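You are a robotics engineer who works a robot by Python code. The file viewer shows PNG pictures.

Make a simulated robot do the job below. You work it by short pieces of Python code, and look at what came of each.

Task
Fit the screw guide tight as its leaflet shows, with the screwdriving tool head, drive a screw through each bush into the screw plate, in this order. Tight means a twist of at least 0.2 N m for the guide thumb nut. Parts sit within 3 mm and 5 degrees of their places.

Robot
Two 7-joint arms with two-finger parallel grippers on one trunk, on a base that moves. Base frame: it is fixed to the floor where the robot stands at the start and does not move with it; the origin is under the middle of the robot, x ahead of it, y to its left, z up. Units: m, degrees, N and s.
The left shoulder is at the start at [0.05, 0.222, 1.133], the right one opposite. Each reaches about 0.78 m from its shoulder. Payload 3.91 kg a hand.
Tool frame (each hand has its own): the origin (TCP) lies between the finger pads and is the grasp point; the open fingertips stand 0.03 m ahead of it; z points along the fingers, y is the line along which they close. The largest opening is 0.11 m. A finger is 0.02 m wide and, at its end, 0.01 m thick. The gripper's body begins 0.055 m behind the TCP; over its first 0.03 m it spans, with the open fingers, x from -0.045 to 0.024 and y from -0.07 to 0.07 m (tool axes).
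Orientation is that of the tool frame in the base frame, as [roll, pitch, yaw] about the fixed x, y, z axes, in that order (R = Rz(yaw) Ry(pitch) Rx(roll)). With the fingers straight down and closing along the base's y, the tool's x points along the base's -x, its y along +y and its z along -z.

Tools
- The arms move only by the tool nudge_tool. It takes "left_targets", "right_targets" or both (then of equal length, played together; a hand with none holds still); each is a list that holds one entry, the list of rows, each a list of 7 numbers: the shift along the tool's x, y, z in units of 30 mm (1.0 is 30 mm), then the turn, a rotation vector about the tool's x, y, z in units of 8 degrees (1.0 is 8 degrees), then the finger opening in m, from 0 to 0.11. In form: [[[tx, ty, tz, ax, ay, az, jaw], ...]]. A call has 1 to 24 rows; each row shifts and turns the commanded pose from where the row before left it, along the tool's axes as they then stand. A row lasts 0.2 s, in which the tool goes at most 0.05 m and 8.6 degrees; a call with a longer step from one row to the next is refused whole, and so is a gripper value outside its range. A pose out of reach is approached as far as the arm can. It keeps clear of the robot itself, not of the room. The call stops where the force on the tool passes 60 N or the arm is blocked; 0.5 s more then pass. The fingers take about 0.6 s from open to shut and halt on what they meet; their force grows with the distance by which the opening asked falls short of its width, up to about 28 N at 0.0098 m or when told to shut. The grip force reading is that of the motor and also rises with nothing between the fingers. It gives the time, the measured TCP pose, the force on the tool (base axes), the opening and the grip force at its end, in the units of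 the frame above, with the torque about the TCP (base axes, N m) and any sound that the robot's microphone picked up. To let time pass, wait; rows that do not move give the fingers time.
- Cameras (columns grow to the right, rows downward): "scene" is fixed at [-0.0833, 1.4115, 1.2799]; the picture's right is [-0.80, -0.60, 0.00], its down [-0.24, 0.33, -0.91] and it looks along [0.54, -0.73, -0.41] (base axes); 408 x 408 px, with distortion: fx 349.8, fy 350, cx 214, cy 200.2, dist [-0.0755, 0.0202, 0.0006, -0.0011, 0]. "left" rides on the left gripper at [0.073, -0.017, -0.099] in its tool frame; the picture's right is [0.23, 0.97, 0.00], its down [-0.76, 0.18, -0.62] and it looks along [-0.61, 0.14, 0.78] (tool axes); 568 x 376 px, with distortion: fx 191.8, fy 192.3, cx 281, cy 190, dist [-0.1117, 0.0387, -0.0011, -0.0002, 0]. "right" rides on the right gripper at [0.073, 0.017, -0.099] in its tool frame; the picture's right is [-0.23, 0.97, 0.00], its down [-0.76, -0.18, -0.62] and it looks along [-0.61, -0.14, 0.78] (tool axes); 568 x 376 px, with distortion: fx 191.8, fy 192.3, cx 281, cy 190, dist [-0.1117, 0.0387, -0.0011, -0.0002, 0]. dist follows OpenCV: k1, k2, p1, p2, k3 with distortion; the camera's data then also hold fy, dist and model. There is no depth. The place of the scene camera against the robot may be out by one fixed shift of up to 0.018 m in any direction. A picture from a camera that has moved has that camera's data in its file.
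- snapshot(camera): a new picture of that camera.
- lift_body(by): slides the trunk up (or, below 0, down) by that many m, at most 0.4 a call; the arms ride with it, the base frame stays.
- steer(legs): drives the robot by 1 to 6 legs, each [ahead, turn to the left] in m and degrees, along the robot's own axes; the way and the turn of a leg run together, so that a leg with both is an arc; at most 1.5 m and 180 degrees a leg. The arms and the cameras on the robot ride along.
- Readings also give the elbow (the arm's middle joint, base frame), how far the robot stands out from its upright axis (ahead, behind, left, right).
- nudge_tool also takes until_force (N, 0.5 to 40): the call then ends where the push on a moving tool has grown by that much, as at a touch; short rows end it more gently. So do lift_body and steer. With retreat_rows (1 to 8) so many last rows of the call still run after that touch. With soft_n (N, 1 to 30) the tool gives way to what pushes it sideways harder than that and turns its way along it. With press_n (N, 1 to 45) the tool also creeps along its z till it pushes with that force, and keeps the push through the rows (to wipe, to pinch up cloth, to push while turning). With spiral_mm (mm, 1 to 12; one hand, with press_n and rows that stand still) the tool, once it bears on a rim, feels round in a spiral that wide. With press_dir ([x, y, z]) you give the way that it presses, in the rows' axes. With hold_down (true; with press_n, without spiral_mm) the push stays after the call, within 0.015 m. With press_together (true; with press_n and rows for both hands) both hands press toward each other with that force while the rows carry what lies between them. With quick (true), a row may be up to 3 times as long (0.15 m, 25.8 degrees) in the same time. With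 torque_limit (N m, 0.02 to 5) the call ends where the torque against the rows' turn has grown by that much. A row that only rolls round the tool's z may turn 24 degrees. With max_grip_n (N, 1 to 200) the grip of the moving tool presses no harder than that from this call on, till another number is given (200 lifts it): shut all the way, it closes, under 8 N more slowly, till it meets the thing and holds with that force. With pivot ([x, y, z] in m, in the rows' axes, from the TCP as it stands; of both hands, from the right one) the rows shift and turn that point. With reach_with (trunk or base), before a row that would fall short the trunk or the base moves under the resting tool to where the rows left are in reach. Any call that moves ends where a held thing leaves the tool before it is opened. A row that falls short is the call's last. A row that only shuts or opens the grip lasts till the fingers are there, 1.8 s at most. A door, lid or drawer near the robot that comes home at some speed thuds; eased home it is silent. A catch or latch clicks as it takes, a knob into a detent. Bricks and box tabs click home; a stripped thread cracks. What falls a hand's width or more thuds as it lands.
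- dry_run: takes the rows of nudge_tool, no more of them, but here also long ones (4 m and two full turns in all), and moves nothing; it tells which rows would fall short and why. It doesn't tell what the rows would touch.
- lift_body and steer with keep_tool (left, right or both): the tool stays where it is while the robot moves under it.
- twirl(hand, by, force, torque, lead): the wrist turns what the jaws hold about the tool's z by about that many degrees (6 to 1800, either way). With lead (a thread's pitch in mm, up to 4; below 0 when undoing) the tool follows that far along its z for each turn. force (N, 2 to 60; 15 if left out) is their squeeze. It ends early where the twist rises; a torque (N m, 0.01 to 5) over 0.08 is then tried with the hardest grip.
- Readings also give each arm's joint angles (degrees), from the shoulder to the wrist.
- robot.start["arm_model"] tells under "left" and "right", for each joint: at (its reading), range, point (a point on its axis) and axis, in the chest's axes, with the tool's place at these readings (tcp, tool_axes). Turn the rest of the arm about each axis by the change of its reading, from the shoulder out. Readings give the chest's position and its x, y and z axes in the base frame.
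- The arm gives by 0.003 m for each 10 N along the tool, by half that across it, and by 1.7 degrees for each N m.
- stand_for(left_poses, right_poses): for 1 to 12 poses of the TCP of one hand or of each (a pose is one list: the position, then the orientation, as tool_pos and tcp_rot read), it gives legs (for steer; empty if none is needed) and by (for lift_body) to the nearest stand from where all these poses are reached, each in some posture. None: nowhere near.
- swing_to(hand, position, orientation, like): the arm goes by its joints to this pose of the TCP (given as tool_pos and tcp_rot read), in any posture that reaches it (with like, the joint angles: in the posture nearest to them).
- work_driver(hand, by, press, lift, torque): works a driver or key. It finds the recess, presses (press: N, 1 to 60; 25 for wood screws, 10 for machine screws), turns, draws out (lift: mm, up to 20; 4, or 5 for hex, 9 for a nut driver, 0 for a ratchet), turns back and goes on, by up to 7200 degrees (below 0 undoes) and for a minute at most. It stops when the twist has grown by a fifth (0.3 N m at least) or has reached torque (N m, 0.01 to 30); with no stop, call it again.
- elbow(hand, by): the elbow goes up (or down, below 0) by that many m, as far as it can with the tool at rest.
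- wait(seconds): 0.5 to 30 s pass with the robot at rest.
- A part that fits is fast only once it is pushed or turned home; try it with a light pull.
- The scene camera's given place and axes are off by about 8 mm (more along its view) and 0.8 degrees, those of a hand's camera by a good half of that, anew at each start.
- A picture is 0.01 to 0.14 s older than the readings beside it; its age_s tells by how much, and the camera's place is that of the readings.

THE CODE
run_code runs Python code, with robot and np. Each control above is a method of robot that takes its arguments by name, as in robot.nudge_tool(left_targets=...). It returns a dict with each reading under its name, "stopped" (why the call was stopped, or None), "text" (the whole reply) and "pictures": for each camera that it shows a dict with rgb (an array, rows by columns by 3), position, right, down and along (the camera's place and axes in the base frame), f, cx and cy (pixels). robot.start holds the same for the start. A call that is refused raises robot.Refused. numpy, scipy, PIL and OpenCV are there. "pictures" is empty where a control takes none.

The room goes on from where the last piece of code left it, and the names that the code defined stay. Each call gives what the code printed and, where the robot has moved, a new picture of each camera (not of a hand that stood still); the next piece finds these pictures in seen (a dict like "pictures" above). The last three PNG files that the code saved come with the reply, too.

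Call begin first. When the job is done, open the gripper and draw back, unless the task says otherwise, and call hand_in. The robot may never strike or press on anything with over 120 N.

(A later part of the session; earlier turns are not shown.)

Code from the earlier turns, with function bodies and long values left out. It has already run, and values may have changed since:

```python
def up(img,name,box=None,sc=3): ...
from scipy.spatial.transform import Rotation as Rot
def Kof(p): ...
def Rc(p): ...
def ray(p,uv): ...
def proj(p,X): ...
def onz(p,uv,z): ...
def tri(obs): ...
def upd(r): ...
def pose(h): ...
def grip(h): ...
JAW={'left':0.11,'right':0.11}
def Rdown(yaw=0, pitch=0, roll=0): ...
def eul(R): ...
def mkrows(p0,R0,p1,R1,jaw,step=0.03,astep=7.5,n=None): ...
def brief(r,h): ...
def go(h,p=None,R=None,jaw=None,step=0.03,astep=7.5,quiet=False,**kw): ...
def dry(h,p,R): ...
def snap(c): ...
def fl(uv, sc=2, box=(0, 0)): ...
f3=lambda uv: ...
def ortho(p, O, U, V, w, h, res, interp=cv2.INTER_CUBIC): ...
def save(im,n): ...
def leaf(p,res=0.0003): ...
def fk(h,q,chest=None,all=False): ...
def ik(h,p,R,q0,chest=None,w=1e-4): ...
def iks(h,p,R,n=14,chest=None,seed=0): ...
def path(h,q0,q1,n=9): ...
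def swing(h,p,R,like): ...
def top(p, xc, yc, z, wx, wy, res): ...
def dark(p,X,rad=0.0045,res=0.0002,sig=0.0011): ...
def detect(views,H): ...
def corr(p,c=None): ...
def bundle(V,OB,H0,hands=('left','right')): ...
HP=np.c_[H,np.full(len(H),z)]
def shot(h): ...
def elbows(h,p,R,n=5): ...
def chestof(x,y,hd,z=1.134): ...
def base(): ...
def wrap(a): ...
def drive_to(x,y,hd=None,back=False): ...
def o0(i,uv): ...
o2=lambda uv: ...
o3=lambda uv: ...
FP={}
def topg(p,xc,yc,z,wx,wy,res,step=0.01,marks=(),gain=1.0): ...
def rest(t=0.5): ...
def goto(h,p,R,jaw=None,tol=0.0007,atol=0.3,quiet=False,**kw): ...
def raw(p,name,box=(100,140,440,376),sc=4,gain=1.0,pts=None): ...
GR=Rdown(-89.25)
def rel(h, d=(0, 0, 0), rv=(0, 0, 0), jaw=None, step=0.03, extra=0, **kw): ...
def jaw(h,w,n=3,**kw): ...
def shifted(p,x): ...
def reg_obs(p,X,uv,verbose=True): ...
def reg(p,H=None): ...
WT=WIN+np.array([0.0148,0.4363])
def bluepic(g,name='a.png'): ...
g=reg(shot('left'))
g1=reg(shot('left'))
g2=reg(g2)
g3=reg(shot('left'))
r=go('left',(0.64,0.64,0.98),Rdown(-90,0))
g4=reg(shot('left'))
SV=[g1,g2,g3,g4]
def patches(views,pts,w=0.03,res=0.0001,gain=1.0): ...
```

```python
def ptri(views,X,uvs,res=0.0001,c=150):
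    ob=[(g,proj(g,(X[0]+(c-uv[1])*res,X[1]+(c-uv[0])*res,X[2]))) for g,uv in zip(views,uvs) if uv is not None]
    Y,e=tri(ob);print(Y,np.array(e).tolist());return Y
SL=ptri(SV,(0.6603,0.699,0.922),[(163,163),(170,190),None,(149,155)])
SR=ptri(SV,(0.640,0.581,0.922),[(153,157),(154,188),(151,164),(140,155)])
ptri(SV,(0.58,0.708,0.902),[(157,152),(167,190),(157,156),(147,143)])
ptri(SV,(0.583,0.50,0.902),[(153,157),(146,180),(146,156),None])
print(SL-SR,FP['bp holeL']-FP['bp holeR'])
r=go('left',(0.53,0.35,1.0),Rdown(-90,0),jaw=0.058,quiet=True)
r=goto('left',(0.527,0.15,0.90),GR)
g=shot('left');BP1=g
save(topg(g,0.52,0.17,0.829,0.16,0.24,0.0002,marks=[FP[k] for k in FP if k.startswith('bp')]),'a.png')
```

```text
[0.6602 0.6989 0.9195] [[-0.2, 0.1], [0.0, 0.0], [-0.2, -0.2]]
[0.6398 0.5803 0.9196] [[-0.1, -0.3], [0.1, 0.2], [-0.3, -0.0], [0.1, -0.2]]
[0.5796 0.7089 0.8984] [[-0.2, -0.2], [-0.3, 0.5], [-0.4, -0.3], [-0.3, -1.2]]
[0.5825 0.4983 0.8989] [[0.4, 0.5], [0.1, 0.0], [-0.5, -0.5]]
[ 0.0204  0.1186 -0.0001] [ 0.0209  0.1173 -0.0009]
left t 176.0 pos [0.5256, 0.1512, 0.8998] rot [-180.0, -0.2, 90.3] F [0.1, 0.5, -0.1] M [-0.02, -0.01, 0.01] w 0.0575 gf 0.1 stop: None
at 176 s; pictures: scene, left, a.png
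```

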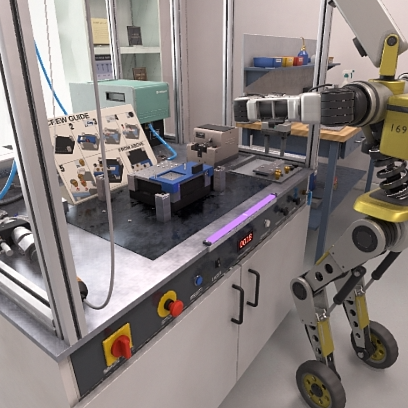

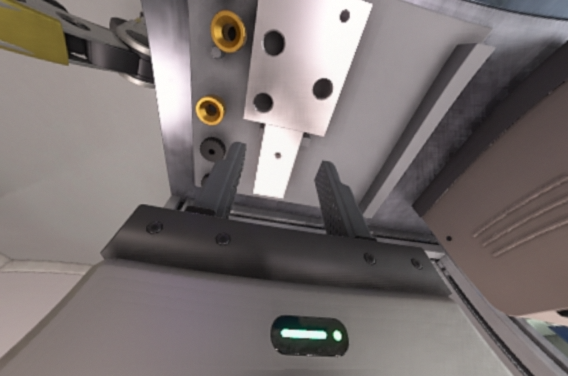

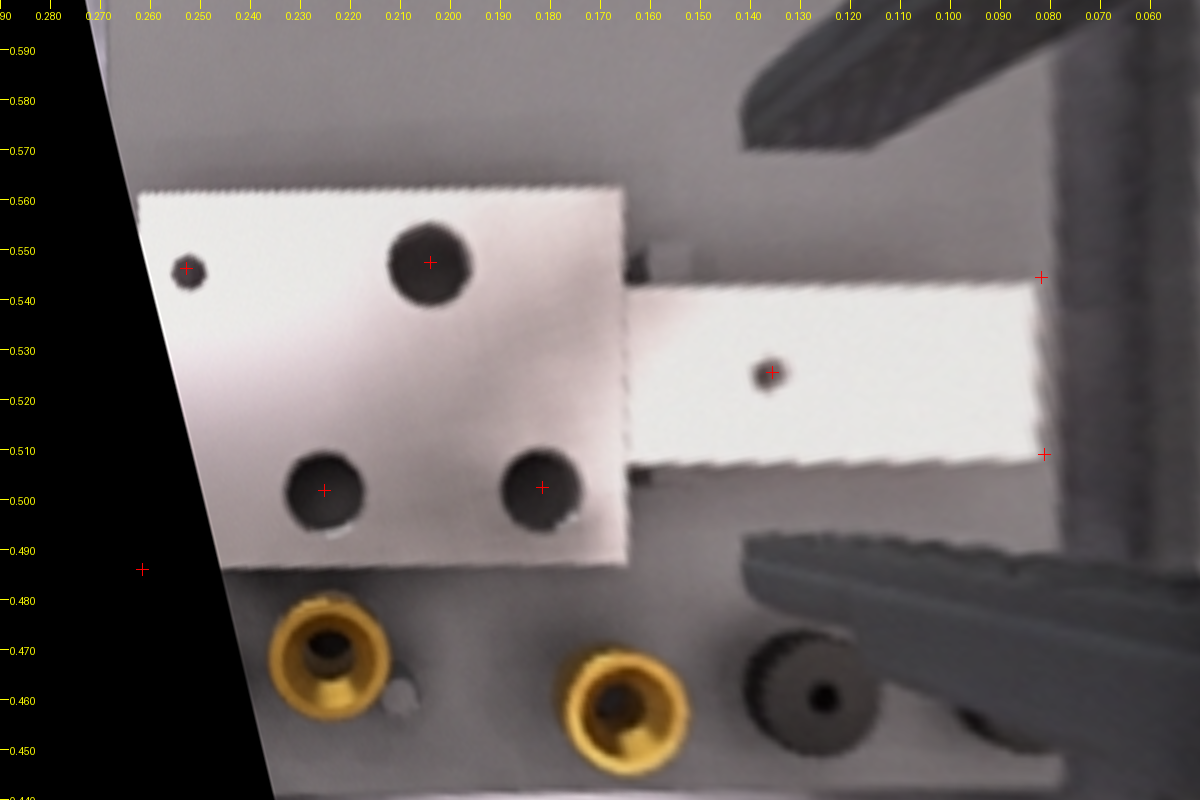

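```python
r=goto('left',(0.5245,0.187,0.868),GR,jaw=0.004)
r=rel('left',(0,0,-0.02),step=0.001,until_force=2.5)
r=rest();brief(r,'left')
g=shot('left');BP2=g
save(topg(g,0.52,0.19,g['tp'][2]-0.03,0.12,0.18,0.00015,marks=[FP[k] for k in FP if k.startswith('bp')]),'a.png')
```

```text
left t 179.6 pos [0.5237, 0.1869, 0.8676] rot [179.9, -0.2, 90.7] F [-0.7, 0.1, -0.6] M [0.01, 0.0, -0.03] w 0.0047 gf 0.0 stop: None
left t 182.4 pos [0.5248, 0.1878, 0.8568] rot [179.9, -0.2, 90.8] F [1.1, -0.9, 0.5] M [0.0, 0.02, 0.02] w 0.0047 gf 0.2 stop: stopped in row 11 (left hand): the force on the tool changed by as much as was asked; the commanded pose now lies on the row's line, as far along as the tool got
    left joints allow a turn about the tool's z of: [170.0, -190.0] | stopped in row 11 (left hand): the force on the tool changed by as much as was asked; the commanded pose now lies on the row's line, as far along as the tool got
left t 182.9 pos [0.5248, 0.1878, 0.8568] rot [179.9, -0.2, 90.7] F [1.3, 0.5, -0.2] M [0.01, 0.0, 0.0] w 0.0047 gf 0.1 stop: None
at 183 s; pictures: scene, left, a.png
```

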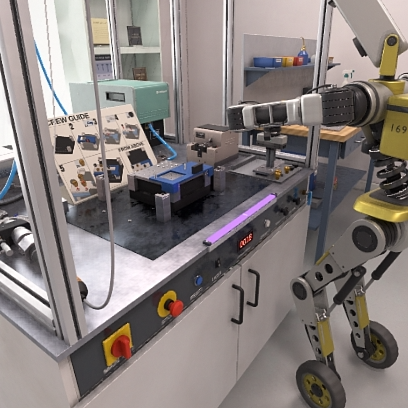

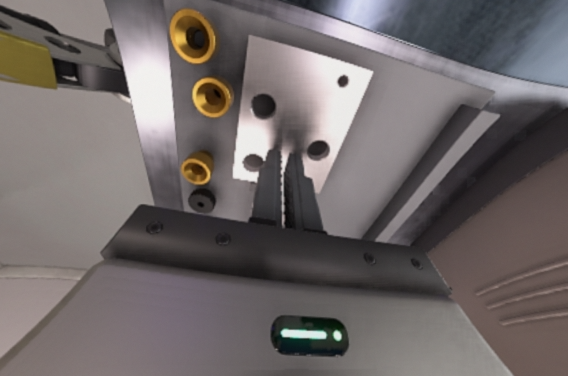

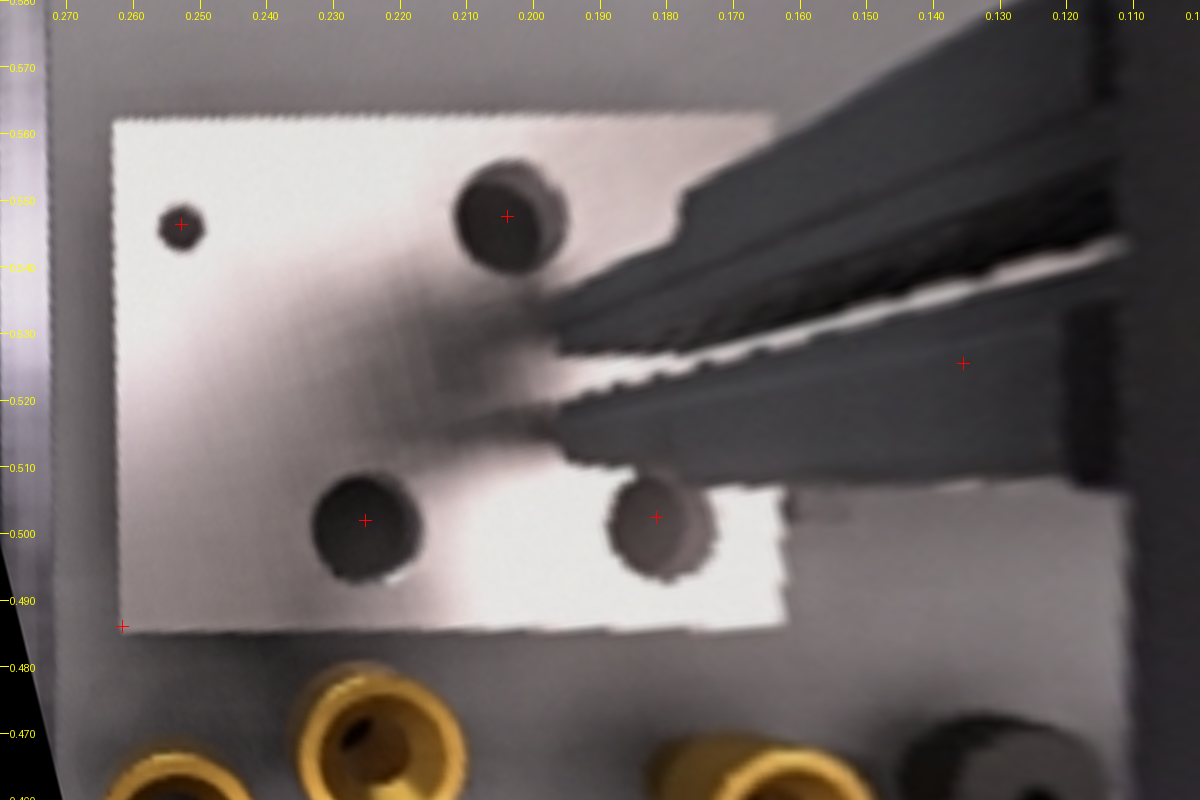

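```python
r=rel('left',(0,0,0.012),step=0.006)
r=jaw('left',0.084,3)
r=goto('left',(0.5248,0.1878,0.8625),GR)
r=rel('left',(0,0,-0.0118),step=0.002,until_force=3)
rest();g=shot('left');raw(g,'a.png')
```

```text
left t 183.8 pos [0.5249, 0.1863, 0.8701] rot [179.9, -0.1, 90.7] F [0.4, 0.9, 0.3] M [0.0, 0.04, 0.0] w 0.0047 gf 0.1 stop: None
    left joints allow a turn about the tool's z of: [170.0, -180.0]
left t 185.0 pos [0.525, 0.1864, 0.8702] rot [179.9, -0.2, 91.1] F [0.6, -0.4, -0.1] M [0.0, 0.04, -0.03] w 0.0842 gf 0.0 stop: None
    left joints allow a turn about the tool's z of: [170.0, -180.0]
left t 188.2 pos [0.5257, 0.1885, 0.8614] rot [179.6, 0.2, 90.7] F [-0.1, -0.1, -0.4] M [-0.03, 0.02, 0.01] w 0.0842 gf 0.0 stop: None
left t 189.7 pos [0.5239, 0.1882, 0.8501] rot [179.6, 0.2, 90.7] F [0.1, -0.6, 0.2] M [-0.02, 0.02, 0.02] w 0.0842 gf 0.0 stop: None
    left joints allow a turn about the tool's z of: [170.0, -190.0]
at 190 s; pictures: scene, left, a.png
```

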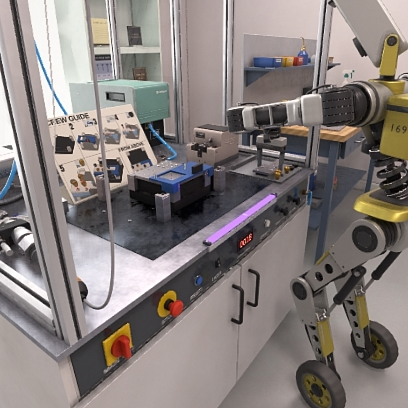

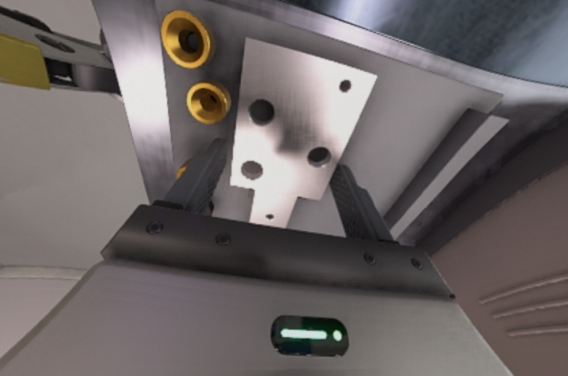

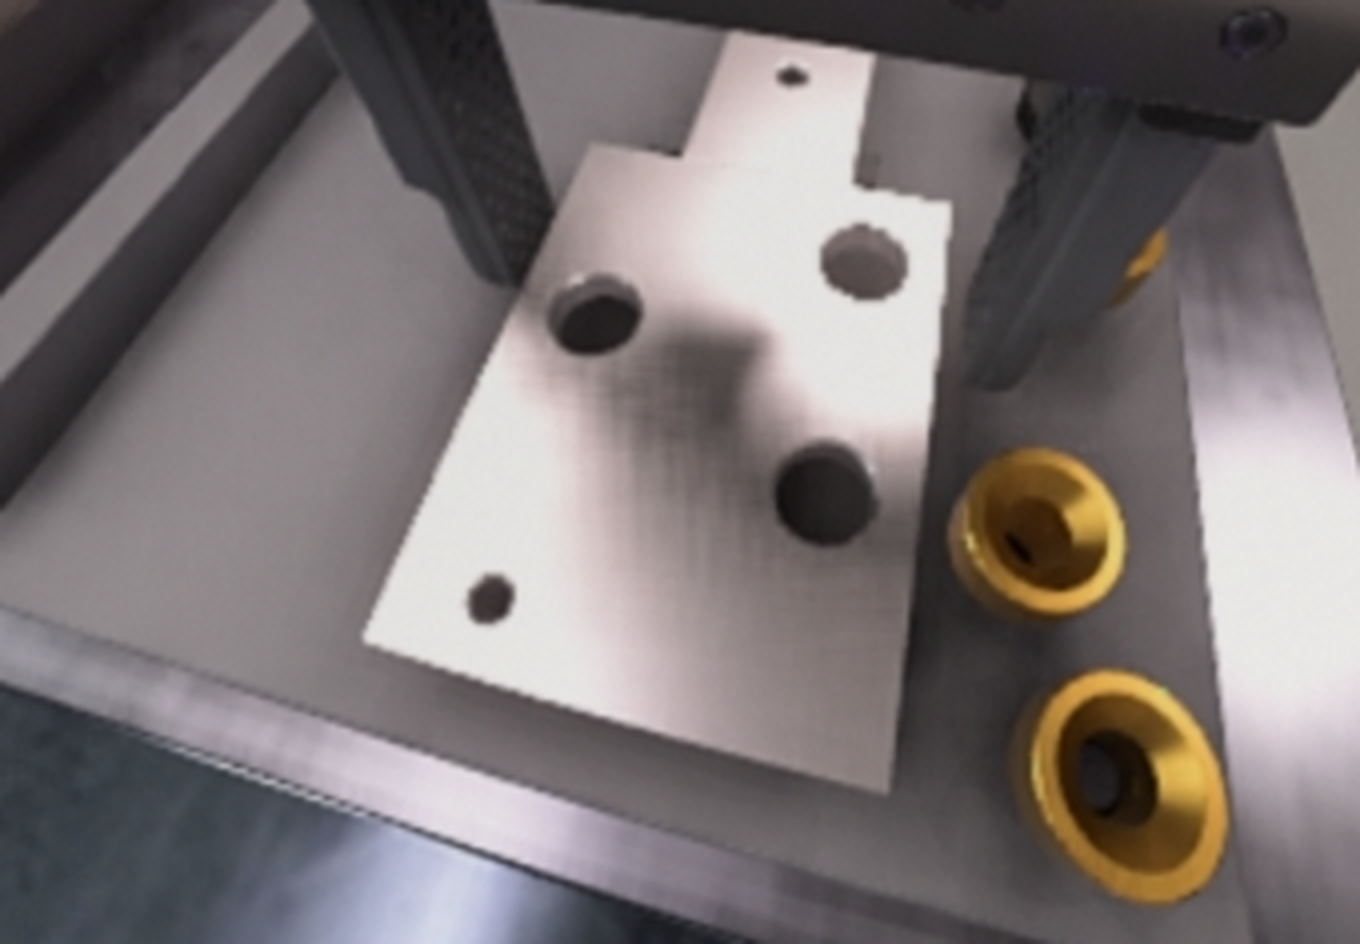

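```python
r=jaw('left',0.06,4)
ga=shot('left')
r=rel('left',(0,0,0.03),step=0.005,extra=3)
gb=shot('left')
save(np.hstack([raw(g,None,(160,140,400,376),3) for g in (ga,gb)]),'a.png')
```

```text
left t 191.4 pos [0.5237, 0.188, 0.8502] rot [179.7, 0.3, 90.7] F [-0.1, -0.4, -0.2] M [-0.02, 0.04, 0.03] w 0.0757 gf 28.0 stop: None
    left joints allow a turn about the tool's z of: [170.0, -190.0]
left t 193.5 pos [0.525, 0.1871, 0.8801] rot [179.5, 0.3, 90.8] F [-0.4, 0.0, -2.3] M [0.02, -0.01, 0.01] w 0.0757 gf 28.3 stop: None
    left joints allow a turn about the tool's z of: [170.0, -180.0]
at 194 s; pictures: scene, left, a.png
```

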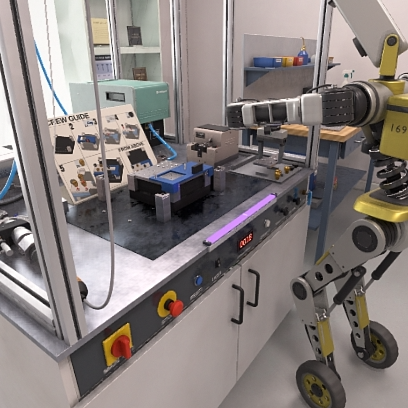

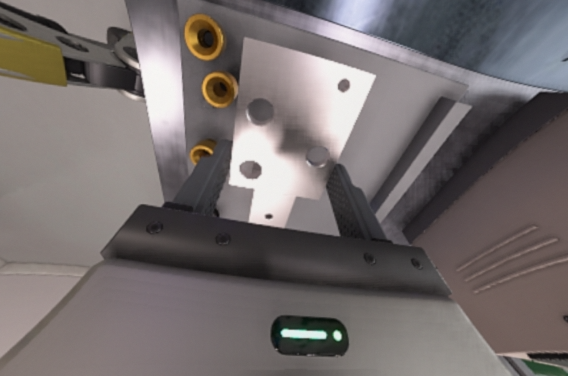

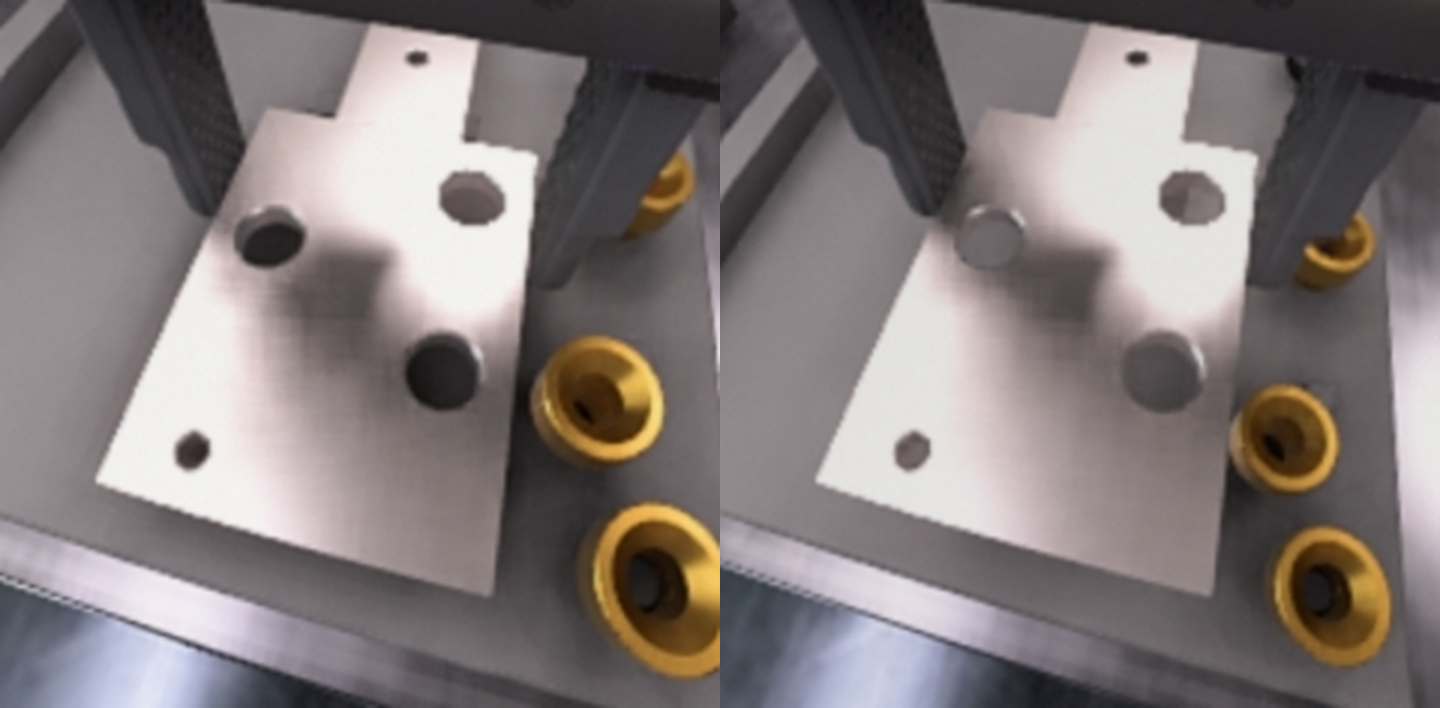

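```python
def darkc(p,X,r0,res=0.0001):
    # centre of a round dark spot of radius about r0 near X
    w=6*r0;im=top(p,X[0],X[1],X[2],w,w,res).astype('f4').mean(2);c=w/2/res
    yy,xx=np.mgrid[:im.shape[0],:im.shape[1]];u=v=c
    for i in range(4):
        d=np.hypot(yy-v,xx-u)*res;bg=np.median(im[(d>1.5*r0)&(d<1.9*r0)]);lo=np.percentile(im[d<r0],30)
        m=(im<(bg+lo)/2)&(d<1.6*r0);u=xx[m].mean();v=yy[m].mean()
    return np.array([X[0]+w/2-v*res,X[1]+w/2-u*res,X[2]]),np.sqrt(m.sum()/np.pi)*res
def intool(p,X): return p['tR'].T@(np.array(X)-p['tp'])
def inworld(p,x): return p['tp']+p['tR']@np.array(x)
hs={}
for k,X,r0 in [('L',(0.546,0.2525,0.8268),0.0035),('R',(0.5245,0.134,0.8268),0.0035),('b1',(0.547,0.203,0.8268),0.008),('b2',(0.5005,0.2245,0.8268),0.008),('b3',(0.501,0.1805,0.8268),0.008)]:
    Y,rr=darkc(ga,X,r0) if r0<0.005 else darkc(ga,X,0.007);hs[k]=intool(ga,Y);print(k,Y,rr,hs[k])
print(np.linalg.norm(hs['L']-hs['R']),np.linalg.norm(SL-SR))
def bp_target(z):
    a=GR@(hs['L']-hs['R']);b=SL-SR
    dy=np.degrees(np.arctan2(b[1],b[0])-np.arctan2(a[1],a[0]));R=Rdown(-89.25+dy)
    p=(SL+SR)/2-R@(hs['L']+hs['R'])/2;p[2]=z;return p,R,dy
print(bp_target(0.955))
p,R,_=bp_target(0.99)
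r=rel('left',(0,0,0.11),step=0.015)
r=go('left',p,R,step=0.025)
r=goto('left',bp_target(0.958)[0],R,step=0.01)
g=reg(shot('left'));print(g['tp'],eul(g['tR']),inworld(g,hs['L'])-SL,inworld(g,hs['R'])-SR)
raw(g,'a.png',pts=[SL,SR,inworld(g,hs['L']),inworld(g,hs['R'])])
```

```text
L [0.5458 0.2526 0.8268] 0.003415561056200859 [0.0645 0.0228 0.0232]
R [0.525  0.1333 0.8268] 0.0033234549869943382 [-0.0546  0.0005  0.0237]
b1 [0.5473 0.2039 0.8268] 0.008135684220338044 [0.0157 0.0237 0.0234]
b2 [0.5009 0.2254 0.8268] 0.007798275691164888 [ 0.0378 -0.0225  0.0231]
b3 [0.5012 0.1804 0.8268] 0.008329012942413725 [-0.0072 -0.0227  0.0233]
0.12113317289556155 0.12036098529774261
(array([0.6384, 0.6345, 0.955 ]), array([[-0.0144,  0.9999,  0.    ],
       [ 0.9999,  0.0144,  0.    ],
       [ 0.    ,  0.    , -1.    ]]), np.float64(0.07594659029319688))
left t 195.5 pos [0.5259, 0.1858, 0.9911] rot [179.5, 0.4, 90.8] F [0.2, 0.7, -1.9] M [-0.04, 0.01, -0.02] w 0.0757 gf 27.8 stop: None
    left joints allow a turn about the tool's z of: [170.0, -170.0]
left t 199.7 pos [0.6379, 0.638, 0.9894] rot [-179.7, -0.3, 90.7] F [-0.6, 1.2, -1.4] M [0.0, -0.01, -0.02] w 0.0757 gf 27.3 stop: None
    left joints allow a turn about the tool's z of: [100.0, -240.0]
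left t 203.3 pos [0.6379, 0.6331, 0.9581] rot [-180.0, 0.1, 91.1] F [-0.7, 0.0, -1.8] M [-0.02, 0.01, 0.01] w 0.0757 gf 27.7 stop: None
reg n 11 shift mm [-0.1943  1.1617 -0.1253] deg [0.0158 0.0237 0.0012] rms px 0.18
[0.6377 0.6343 0.958 ] [np.float64(-179.97662464375), np.float64(0.08375080372763222), np.float64(91.1012635232039)] [-0.001   0.0002  0.0152] [-0.0006 -0.0007  0.0147]
at 203 s; pictures: scene, left, a.png
```

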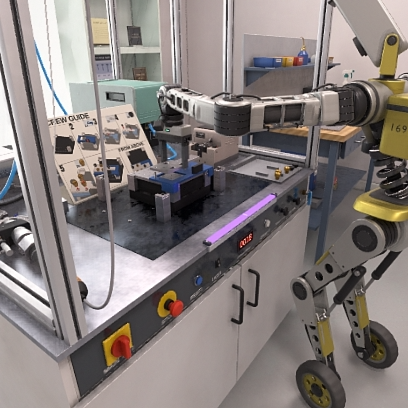

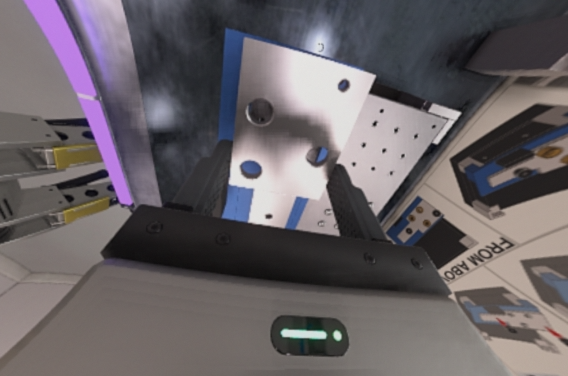

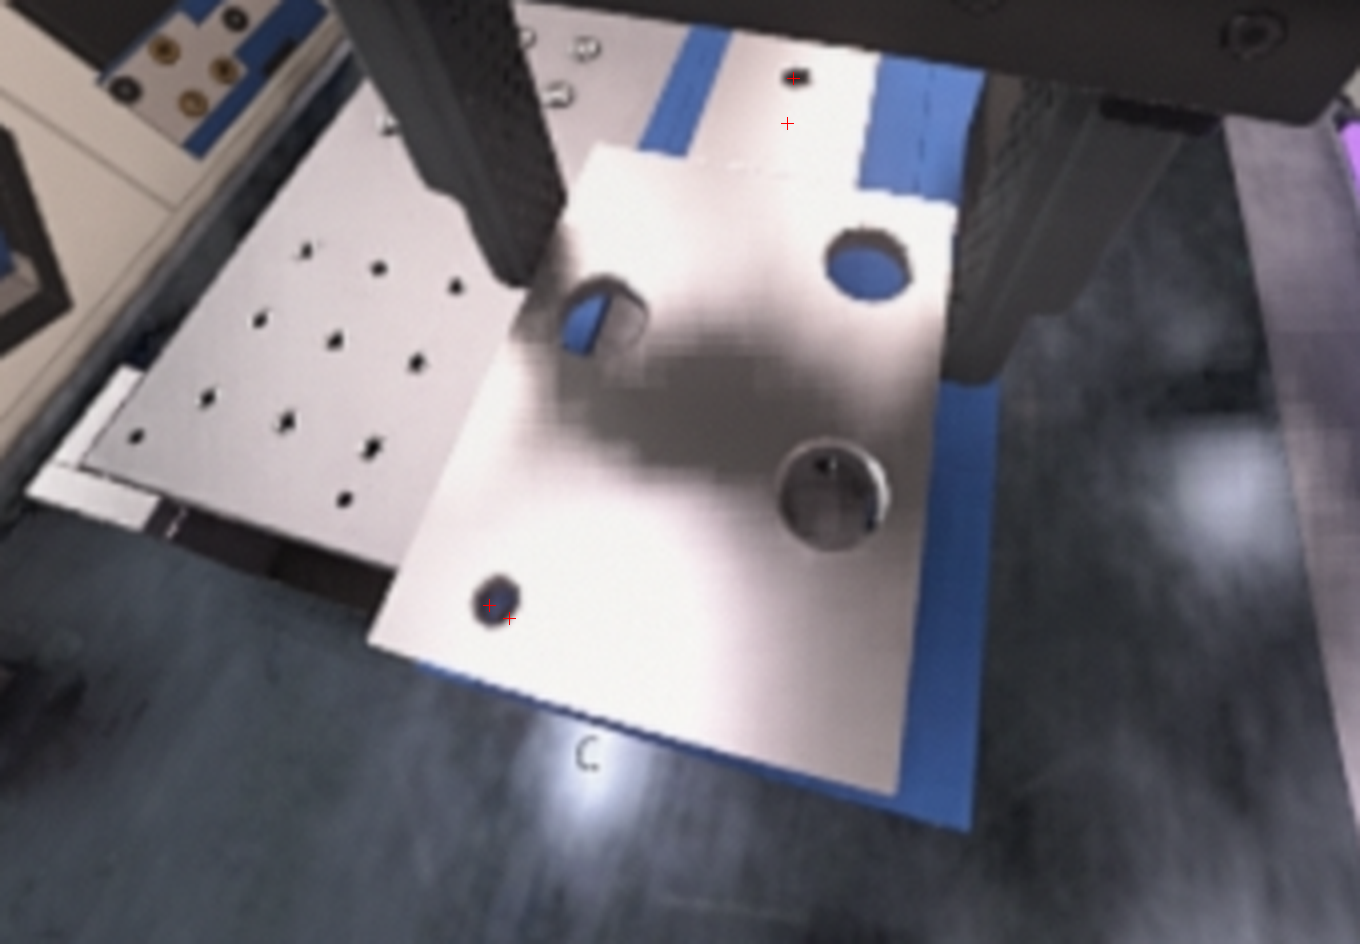

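```python
def qrel(h,d=(0,0,0),rv=(0,0,0),step=0.01,extra=3,**kw):
    p0,R0=pose(h);R1=Rot.from_rotvec(np.radians(rv)).as_matrix()@R0
    rows=mkrows(p0,R0,p0+np.array(d,float),R1,JAW[h],step)+[[0,0,0,0,0,0,JAW[h]]]*extra
    r=upd(robot.nudge_tool(**{h+'_targets':[rows]},**kw))
    if r['stopped']: brief(r,h)
    return r
def servo(h,p,R,n=4,tol=0.0003,regf=None,gain=0.8):
    for i in range(n+1):
        g=(regf or reg)(shot(h));e=np.array(p)-g['tp'];rv=np.degrees(Rot.from_matrix(R@g['tR'].T).as_rotvec())
        print('  err mm',e*1000,'deg',rv)
        if (np.linalg.norm(e[:2])<tol and abs(e[2])<0.001 and np.abs(rv).max()<0.3) or i==n: return g
        qrel(h,e*(gain if np.linalg.norm(e)<0.003 else 1),rv*gain)
p,R,_=bp_target(0.953)
g=servo('left',p,R)
print(inworld(g,hs['L'])-SL,inworld(g,hs['R'])-SR)
r=rel('left',(0,0,-0.010),step=0.001,until_force=3)
rest();g=reg(shot('left'));print(inworld(g,hs['L'])-SL,inworld(g,hs['R'])-SR)
raw(g,'a.png')
```

```text
reg n 11 shift mm [-0.1989  1.1637 -0.1217] deg [0.016  0.0235 0.0014] rms px 0.17
  err mm [ 0.746   0.2764 -4.9783] deg [ 0.0839 -0.0218 -0.2755]
reg n 11 shift mm [-0.8766  0.7945 -0.1798] deg [0.0111 0.026  0.022 ] rms px 0.22
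  err mm [-0.7763 -0.1544 -2.1202] deg [-0.1098 -0.1272  0.2039]
reg n 11 shift mm [-0.3346 -0.1854  0.4131] deg [0.0069 0.0011 0.0198] rms px 0.17
  err mm [-1.2182  2.0254  0.0869] deg [-0.1044 -0.2023  0.206 ]
reg n 11 shift mm [-0.3705 -0.2498 -0.0245] deg [ 0.0025  0.0105 -0.0015] rms px 0.15
  err mm [ 0.0177 -0.4101 -0.3755] deg [-0.2096  0.3859 -0.3719]
reg n 11 shift mm [-0.7435 -0.5219  0.7745] deg [ 0.0052 -0.0163  0.0039] rms px 0.24
  err mm [-0.1093 -0.1381 -1.4745] deg [-0.104  -0.085   0.2219]
[0.0004 0.0005 0.0119] [-0.0002 -0.0002  0.011 ]
left t 209.6 pos [0.6393, 0.635, 0.9429] rot [-179.8, -0.1, 90.7] F [0.2, 0.3, -2.0] M [0.01, 0.01, 0.04] w 0.0757 gf 27.9 stop: None
    left joints allow a turn about the tool's z of: [100.0, -240.0]
reg n 11 shift mm [-0.1906  0.2561  0.1675] deg [ 0.0011 -0.0005  0.0601] rms px 0.23
[0.0007 0.0011 0.0003] [ 0.0005  0.0004 -0.0005]
at 210 s; pictures: scene, left, a.png
```

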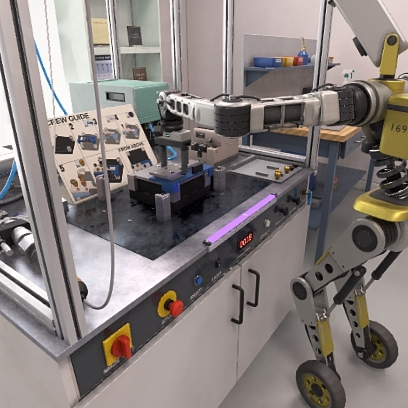

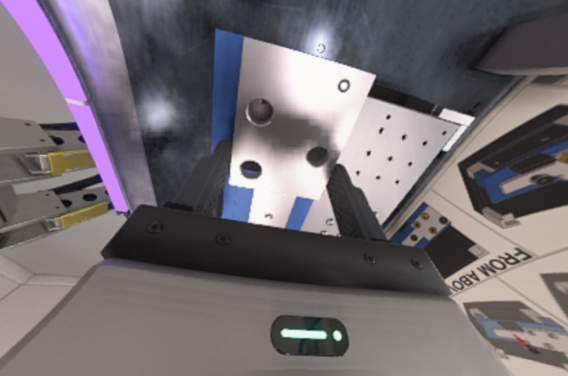

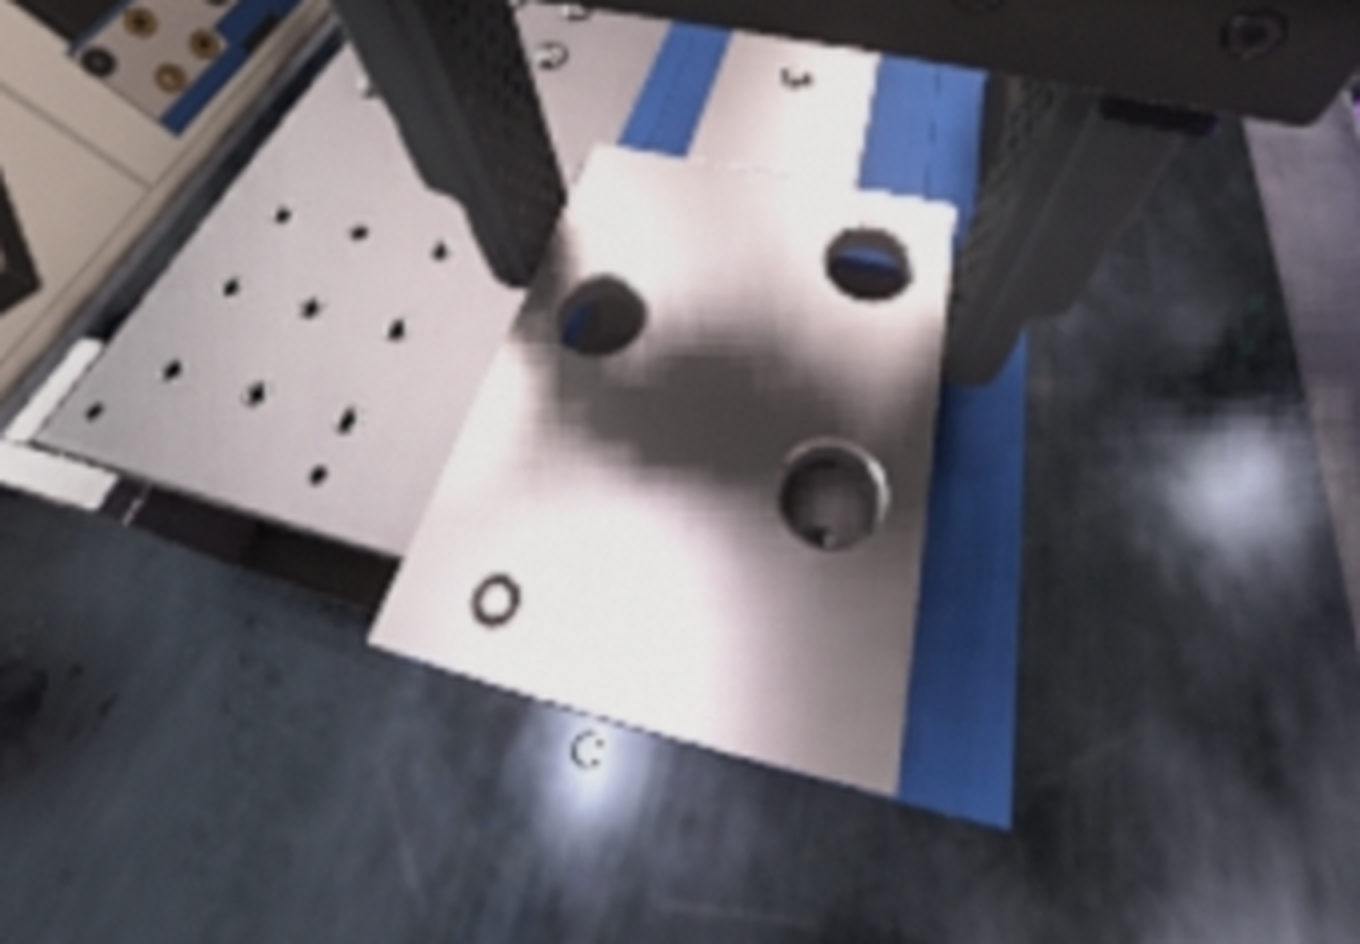

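```python
r=rel('left',(0,0,-0.018),step=0.0015,until_force=6)
r=rest();g=reg(shot('left'));print(g['tp'],inworld(g,hs['L']),inworld(g,hs['R']))
raw(g,'a.png')
```

```text
left t 212.9 pos [0.6391, 0.635, 0.931] rot [179.9, 0.1, 90.6] F [-0.3, -0.1, 0.8] M [-0.09, -0.07, -0.01] w 0.0757 gf 28.4 stop: stopped in row 12 (left hand): the force on the tool changed by as much as was asked; the commanded pose now lies on the row's line, as far along as the tool got
    left joints allow a turn about the tool's z of: [100.0, -240.0] | stopped in row 12 (left hand): the force on the tool changed by as much as was asked; the commanded pose now lies on the row's line, as far along as the tool got
reg n 11 shift mm [-1.1332 -0.4846  0.0955] deg [-0.0037  0.008   0.0233] rms px 0.21
[0.638  0.6345 0.9311] [0.6601 0.6992 0.9078] [0.6391 0.5799 0.9075]
at 213 s; pictures: scene, left, a.png
```

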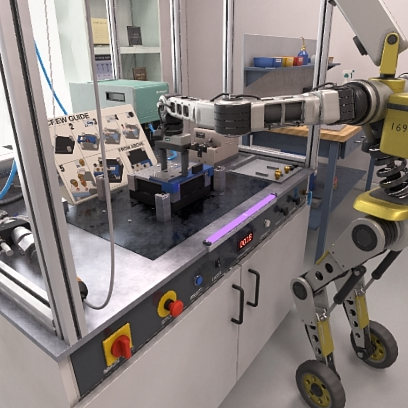

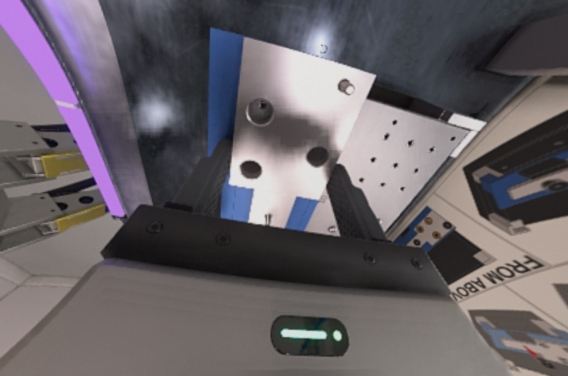

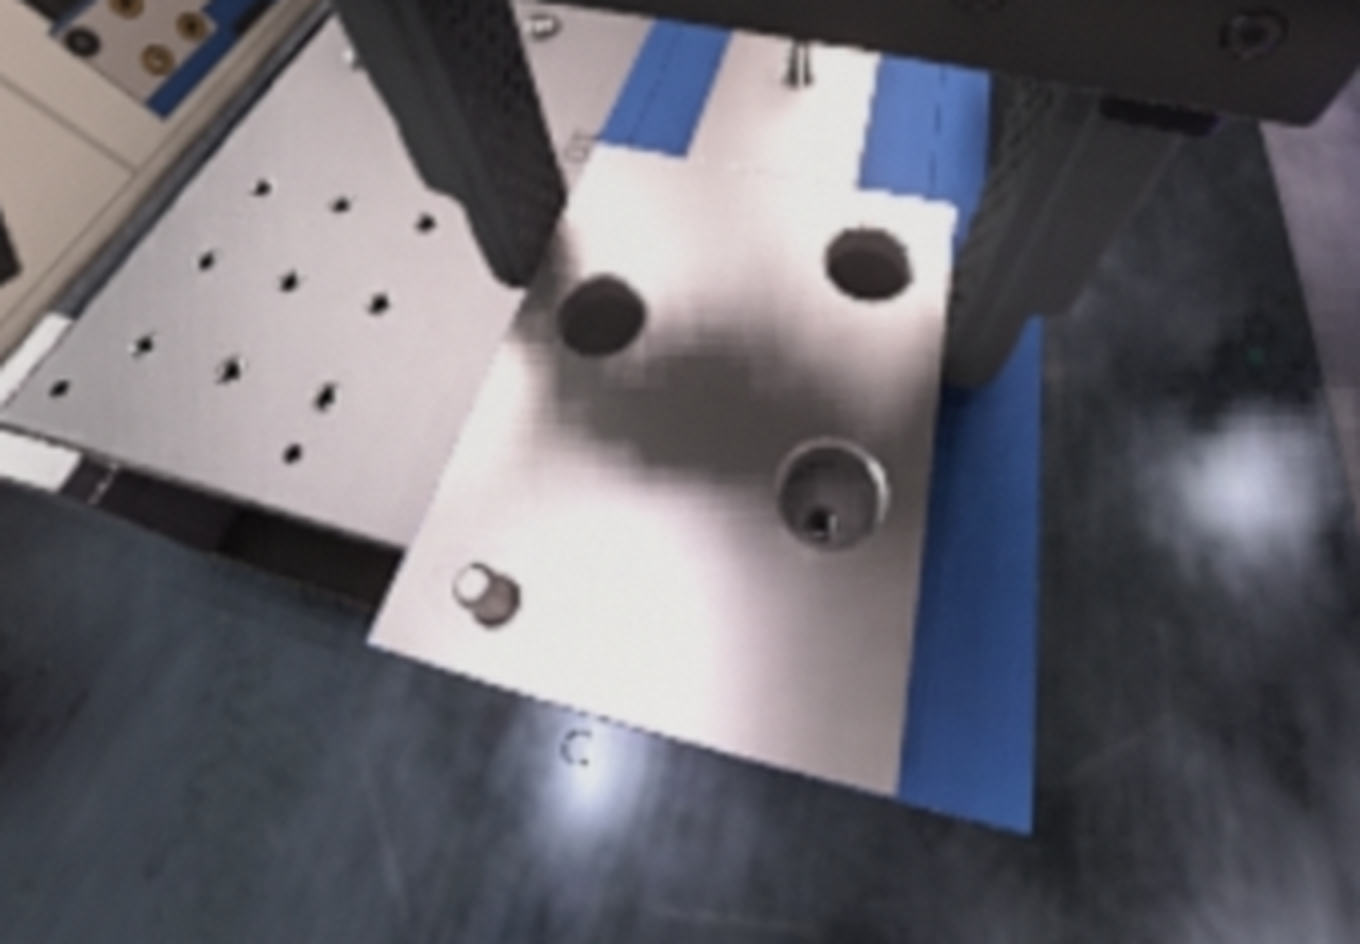

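```python
r=jaw('left',0.088,3)
r=rel('left',(0,0,0.045),step=0.012)
r=go('left',(0.635,0.605,0.985),Rdown(-89.25),jaw=0.11);rest()
g5=reg(shot('left'))
save(topg(g5,0.635,0.615,0.9075,0.13,0.23,0.00018,marks=list(HP[[0,2,7]])+[SL,SR]),'a.png')
for j in (0,2,7): print(HP[j],darkc(g5,np.r_[HP[j][:2],0.9075],0.007))
```

```text
left t 214.4 pos [0.639, 0.635, 0.9309] rot [179.9, 0.1, 90.6] F [-0.2, 0.1, 0.3] M [0.0, 0.02, -0.03] w 0.0879 gf 0.1 stop: None
    left joints allow a turn about the tool's z of: [100.0, -240.0]
left t 215.6 pos [0.637, 0.6354, 0.9752] rot [179.9, 0.1, 90.6] F [0.3, 1.8, 0.3] M [0.0, 0.0, 0.02] w 0.0879 gf 0.1 stop: None
    left joints allow a turn about the tool's z of: [100.0, -240.0]
left t 216.5 pos [0.6359, 0.6033, 0.9838] rot [179.9, 0.0, 90.6] F [0.3, 1.1, -0.2] M [0.0, -0.01, 0.02] w 0.11 gf 0.1 stop: None
    left joints allow a turn about the tool's z of: [110.0, -230.0]
reg n 12 shift mm [ 0.5795 -1.3351  0.192 ] deg [-0.0037  0.0063  0.1548] rms px 0.72
[0.6154 0.6714 0.8874] (array([0.6148, 0.6712, 0.9075]), np.float64(0.008615121366613153))
[0.616  0.6272 0.8874] (array([0.6156, 0.6275, 0.9075]), np.float64(0.008121390984070602))
[0.662  0.6497 0.8874] (array([0.6611, 0.6485, 0.9075]), np.float64(0.009052386265463659))
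at 217 s; pictures: scene, left, a.png
```

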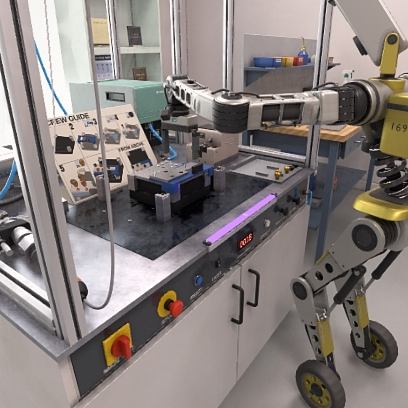

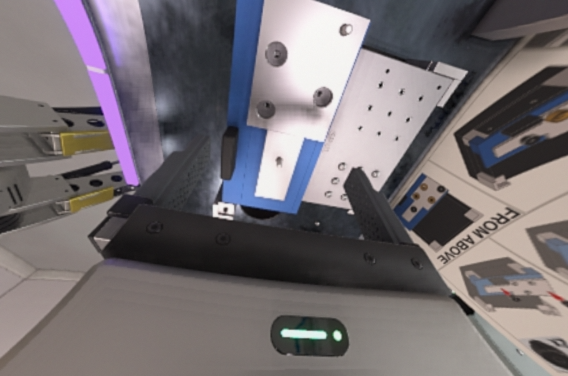

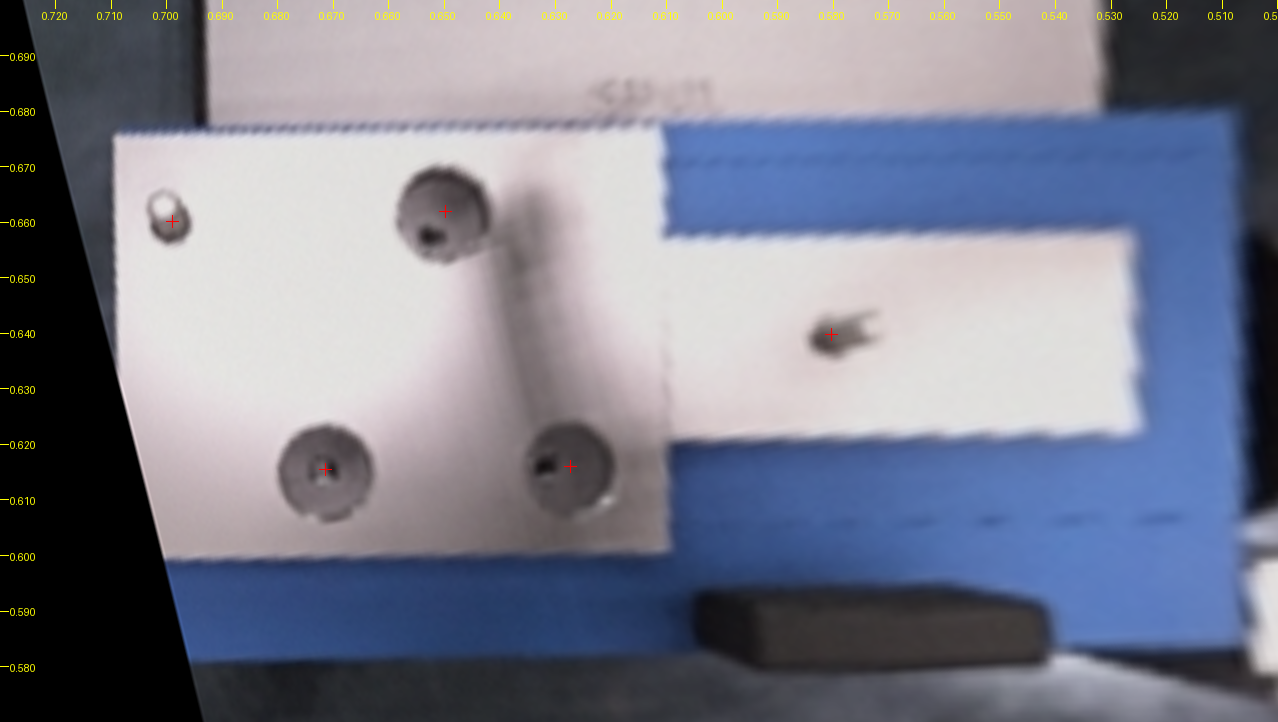

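```python
HF=HP[[9,10,11,12,13,14,15,16,17,19,21,23]]
regF=lambda p: reg(p,HF)
r=go('left',(0.50,0.30,0.99),Rdown(-90,0),jaw=0.045,quiet=True)
r=goto('left',(0.47,0.17,0.885),Rdown(-90,12));N1=shot('left')
r=goto('left',(0.46,0.1225,0.875),Rdown(-90,0));N2=shot('left')
print(r['left_joint angles'],r['left_elbow'])
raw(N1,'a.png',(150,120,420,330),5,gain=1.3);raw(N2,'b.png',(150,120,420,330),5,gain=1.3)
```

```text
left t 224.2 pos [0.4684, 0.1668, 0.8841] rot [-180.0, 11.9, 90.0] F [-0.3, -0.3, 0.2] M [-0.02, -0.01, -0.03] w 0.0445 gf 0.0 stop: None
left t 227.7 pos [0.4625, 0.1232, 0.8761] rot [-179.8, -0.3, 90.1] F [0.2, 0.4, -0.2] M [0.02, 0.02, 0.01] w 0.0445 gf 0.1 stop: None
[75.7, 9.7, -85.8, 90.1, 76.0, -92.0, 8.2] [0.4867, 0.4093, 1.0617]
at 228 s; pictures: scene, left, a.png, b.png
```

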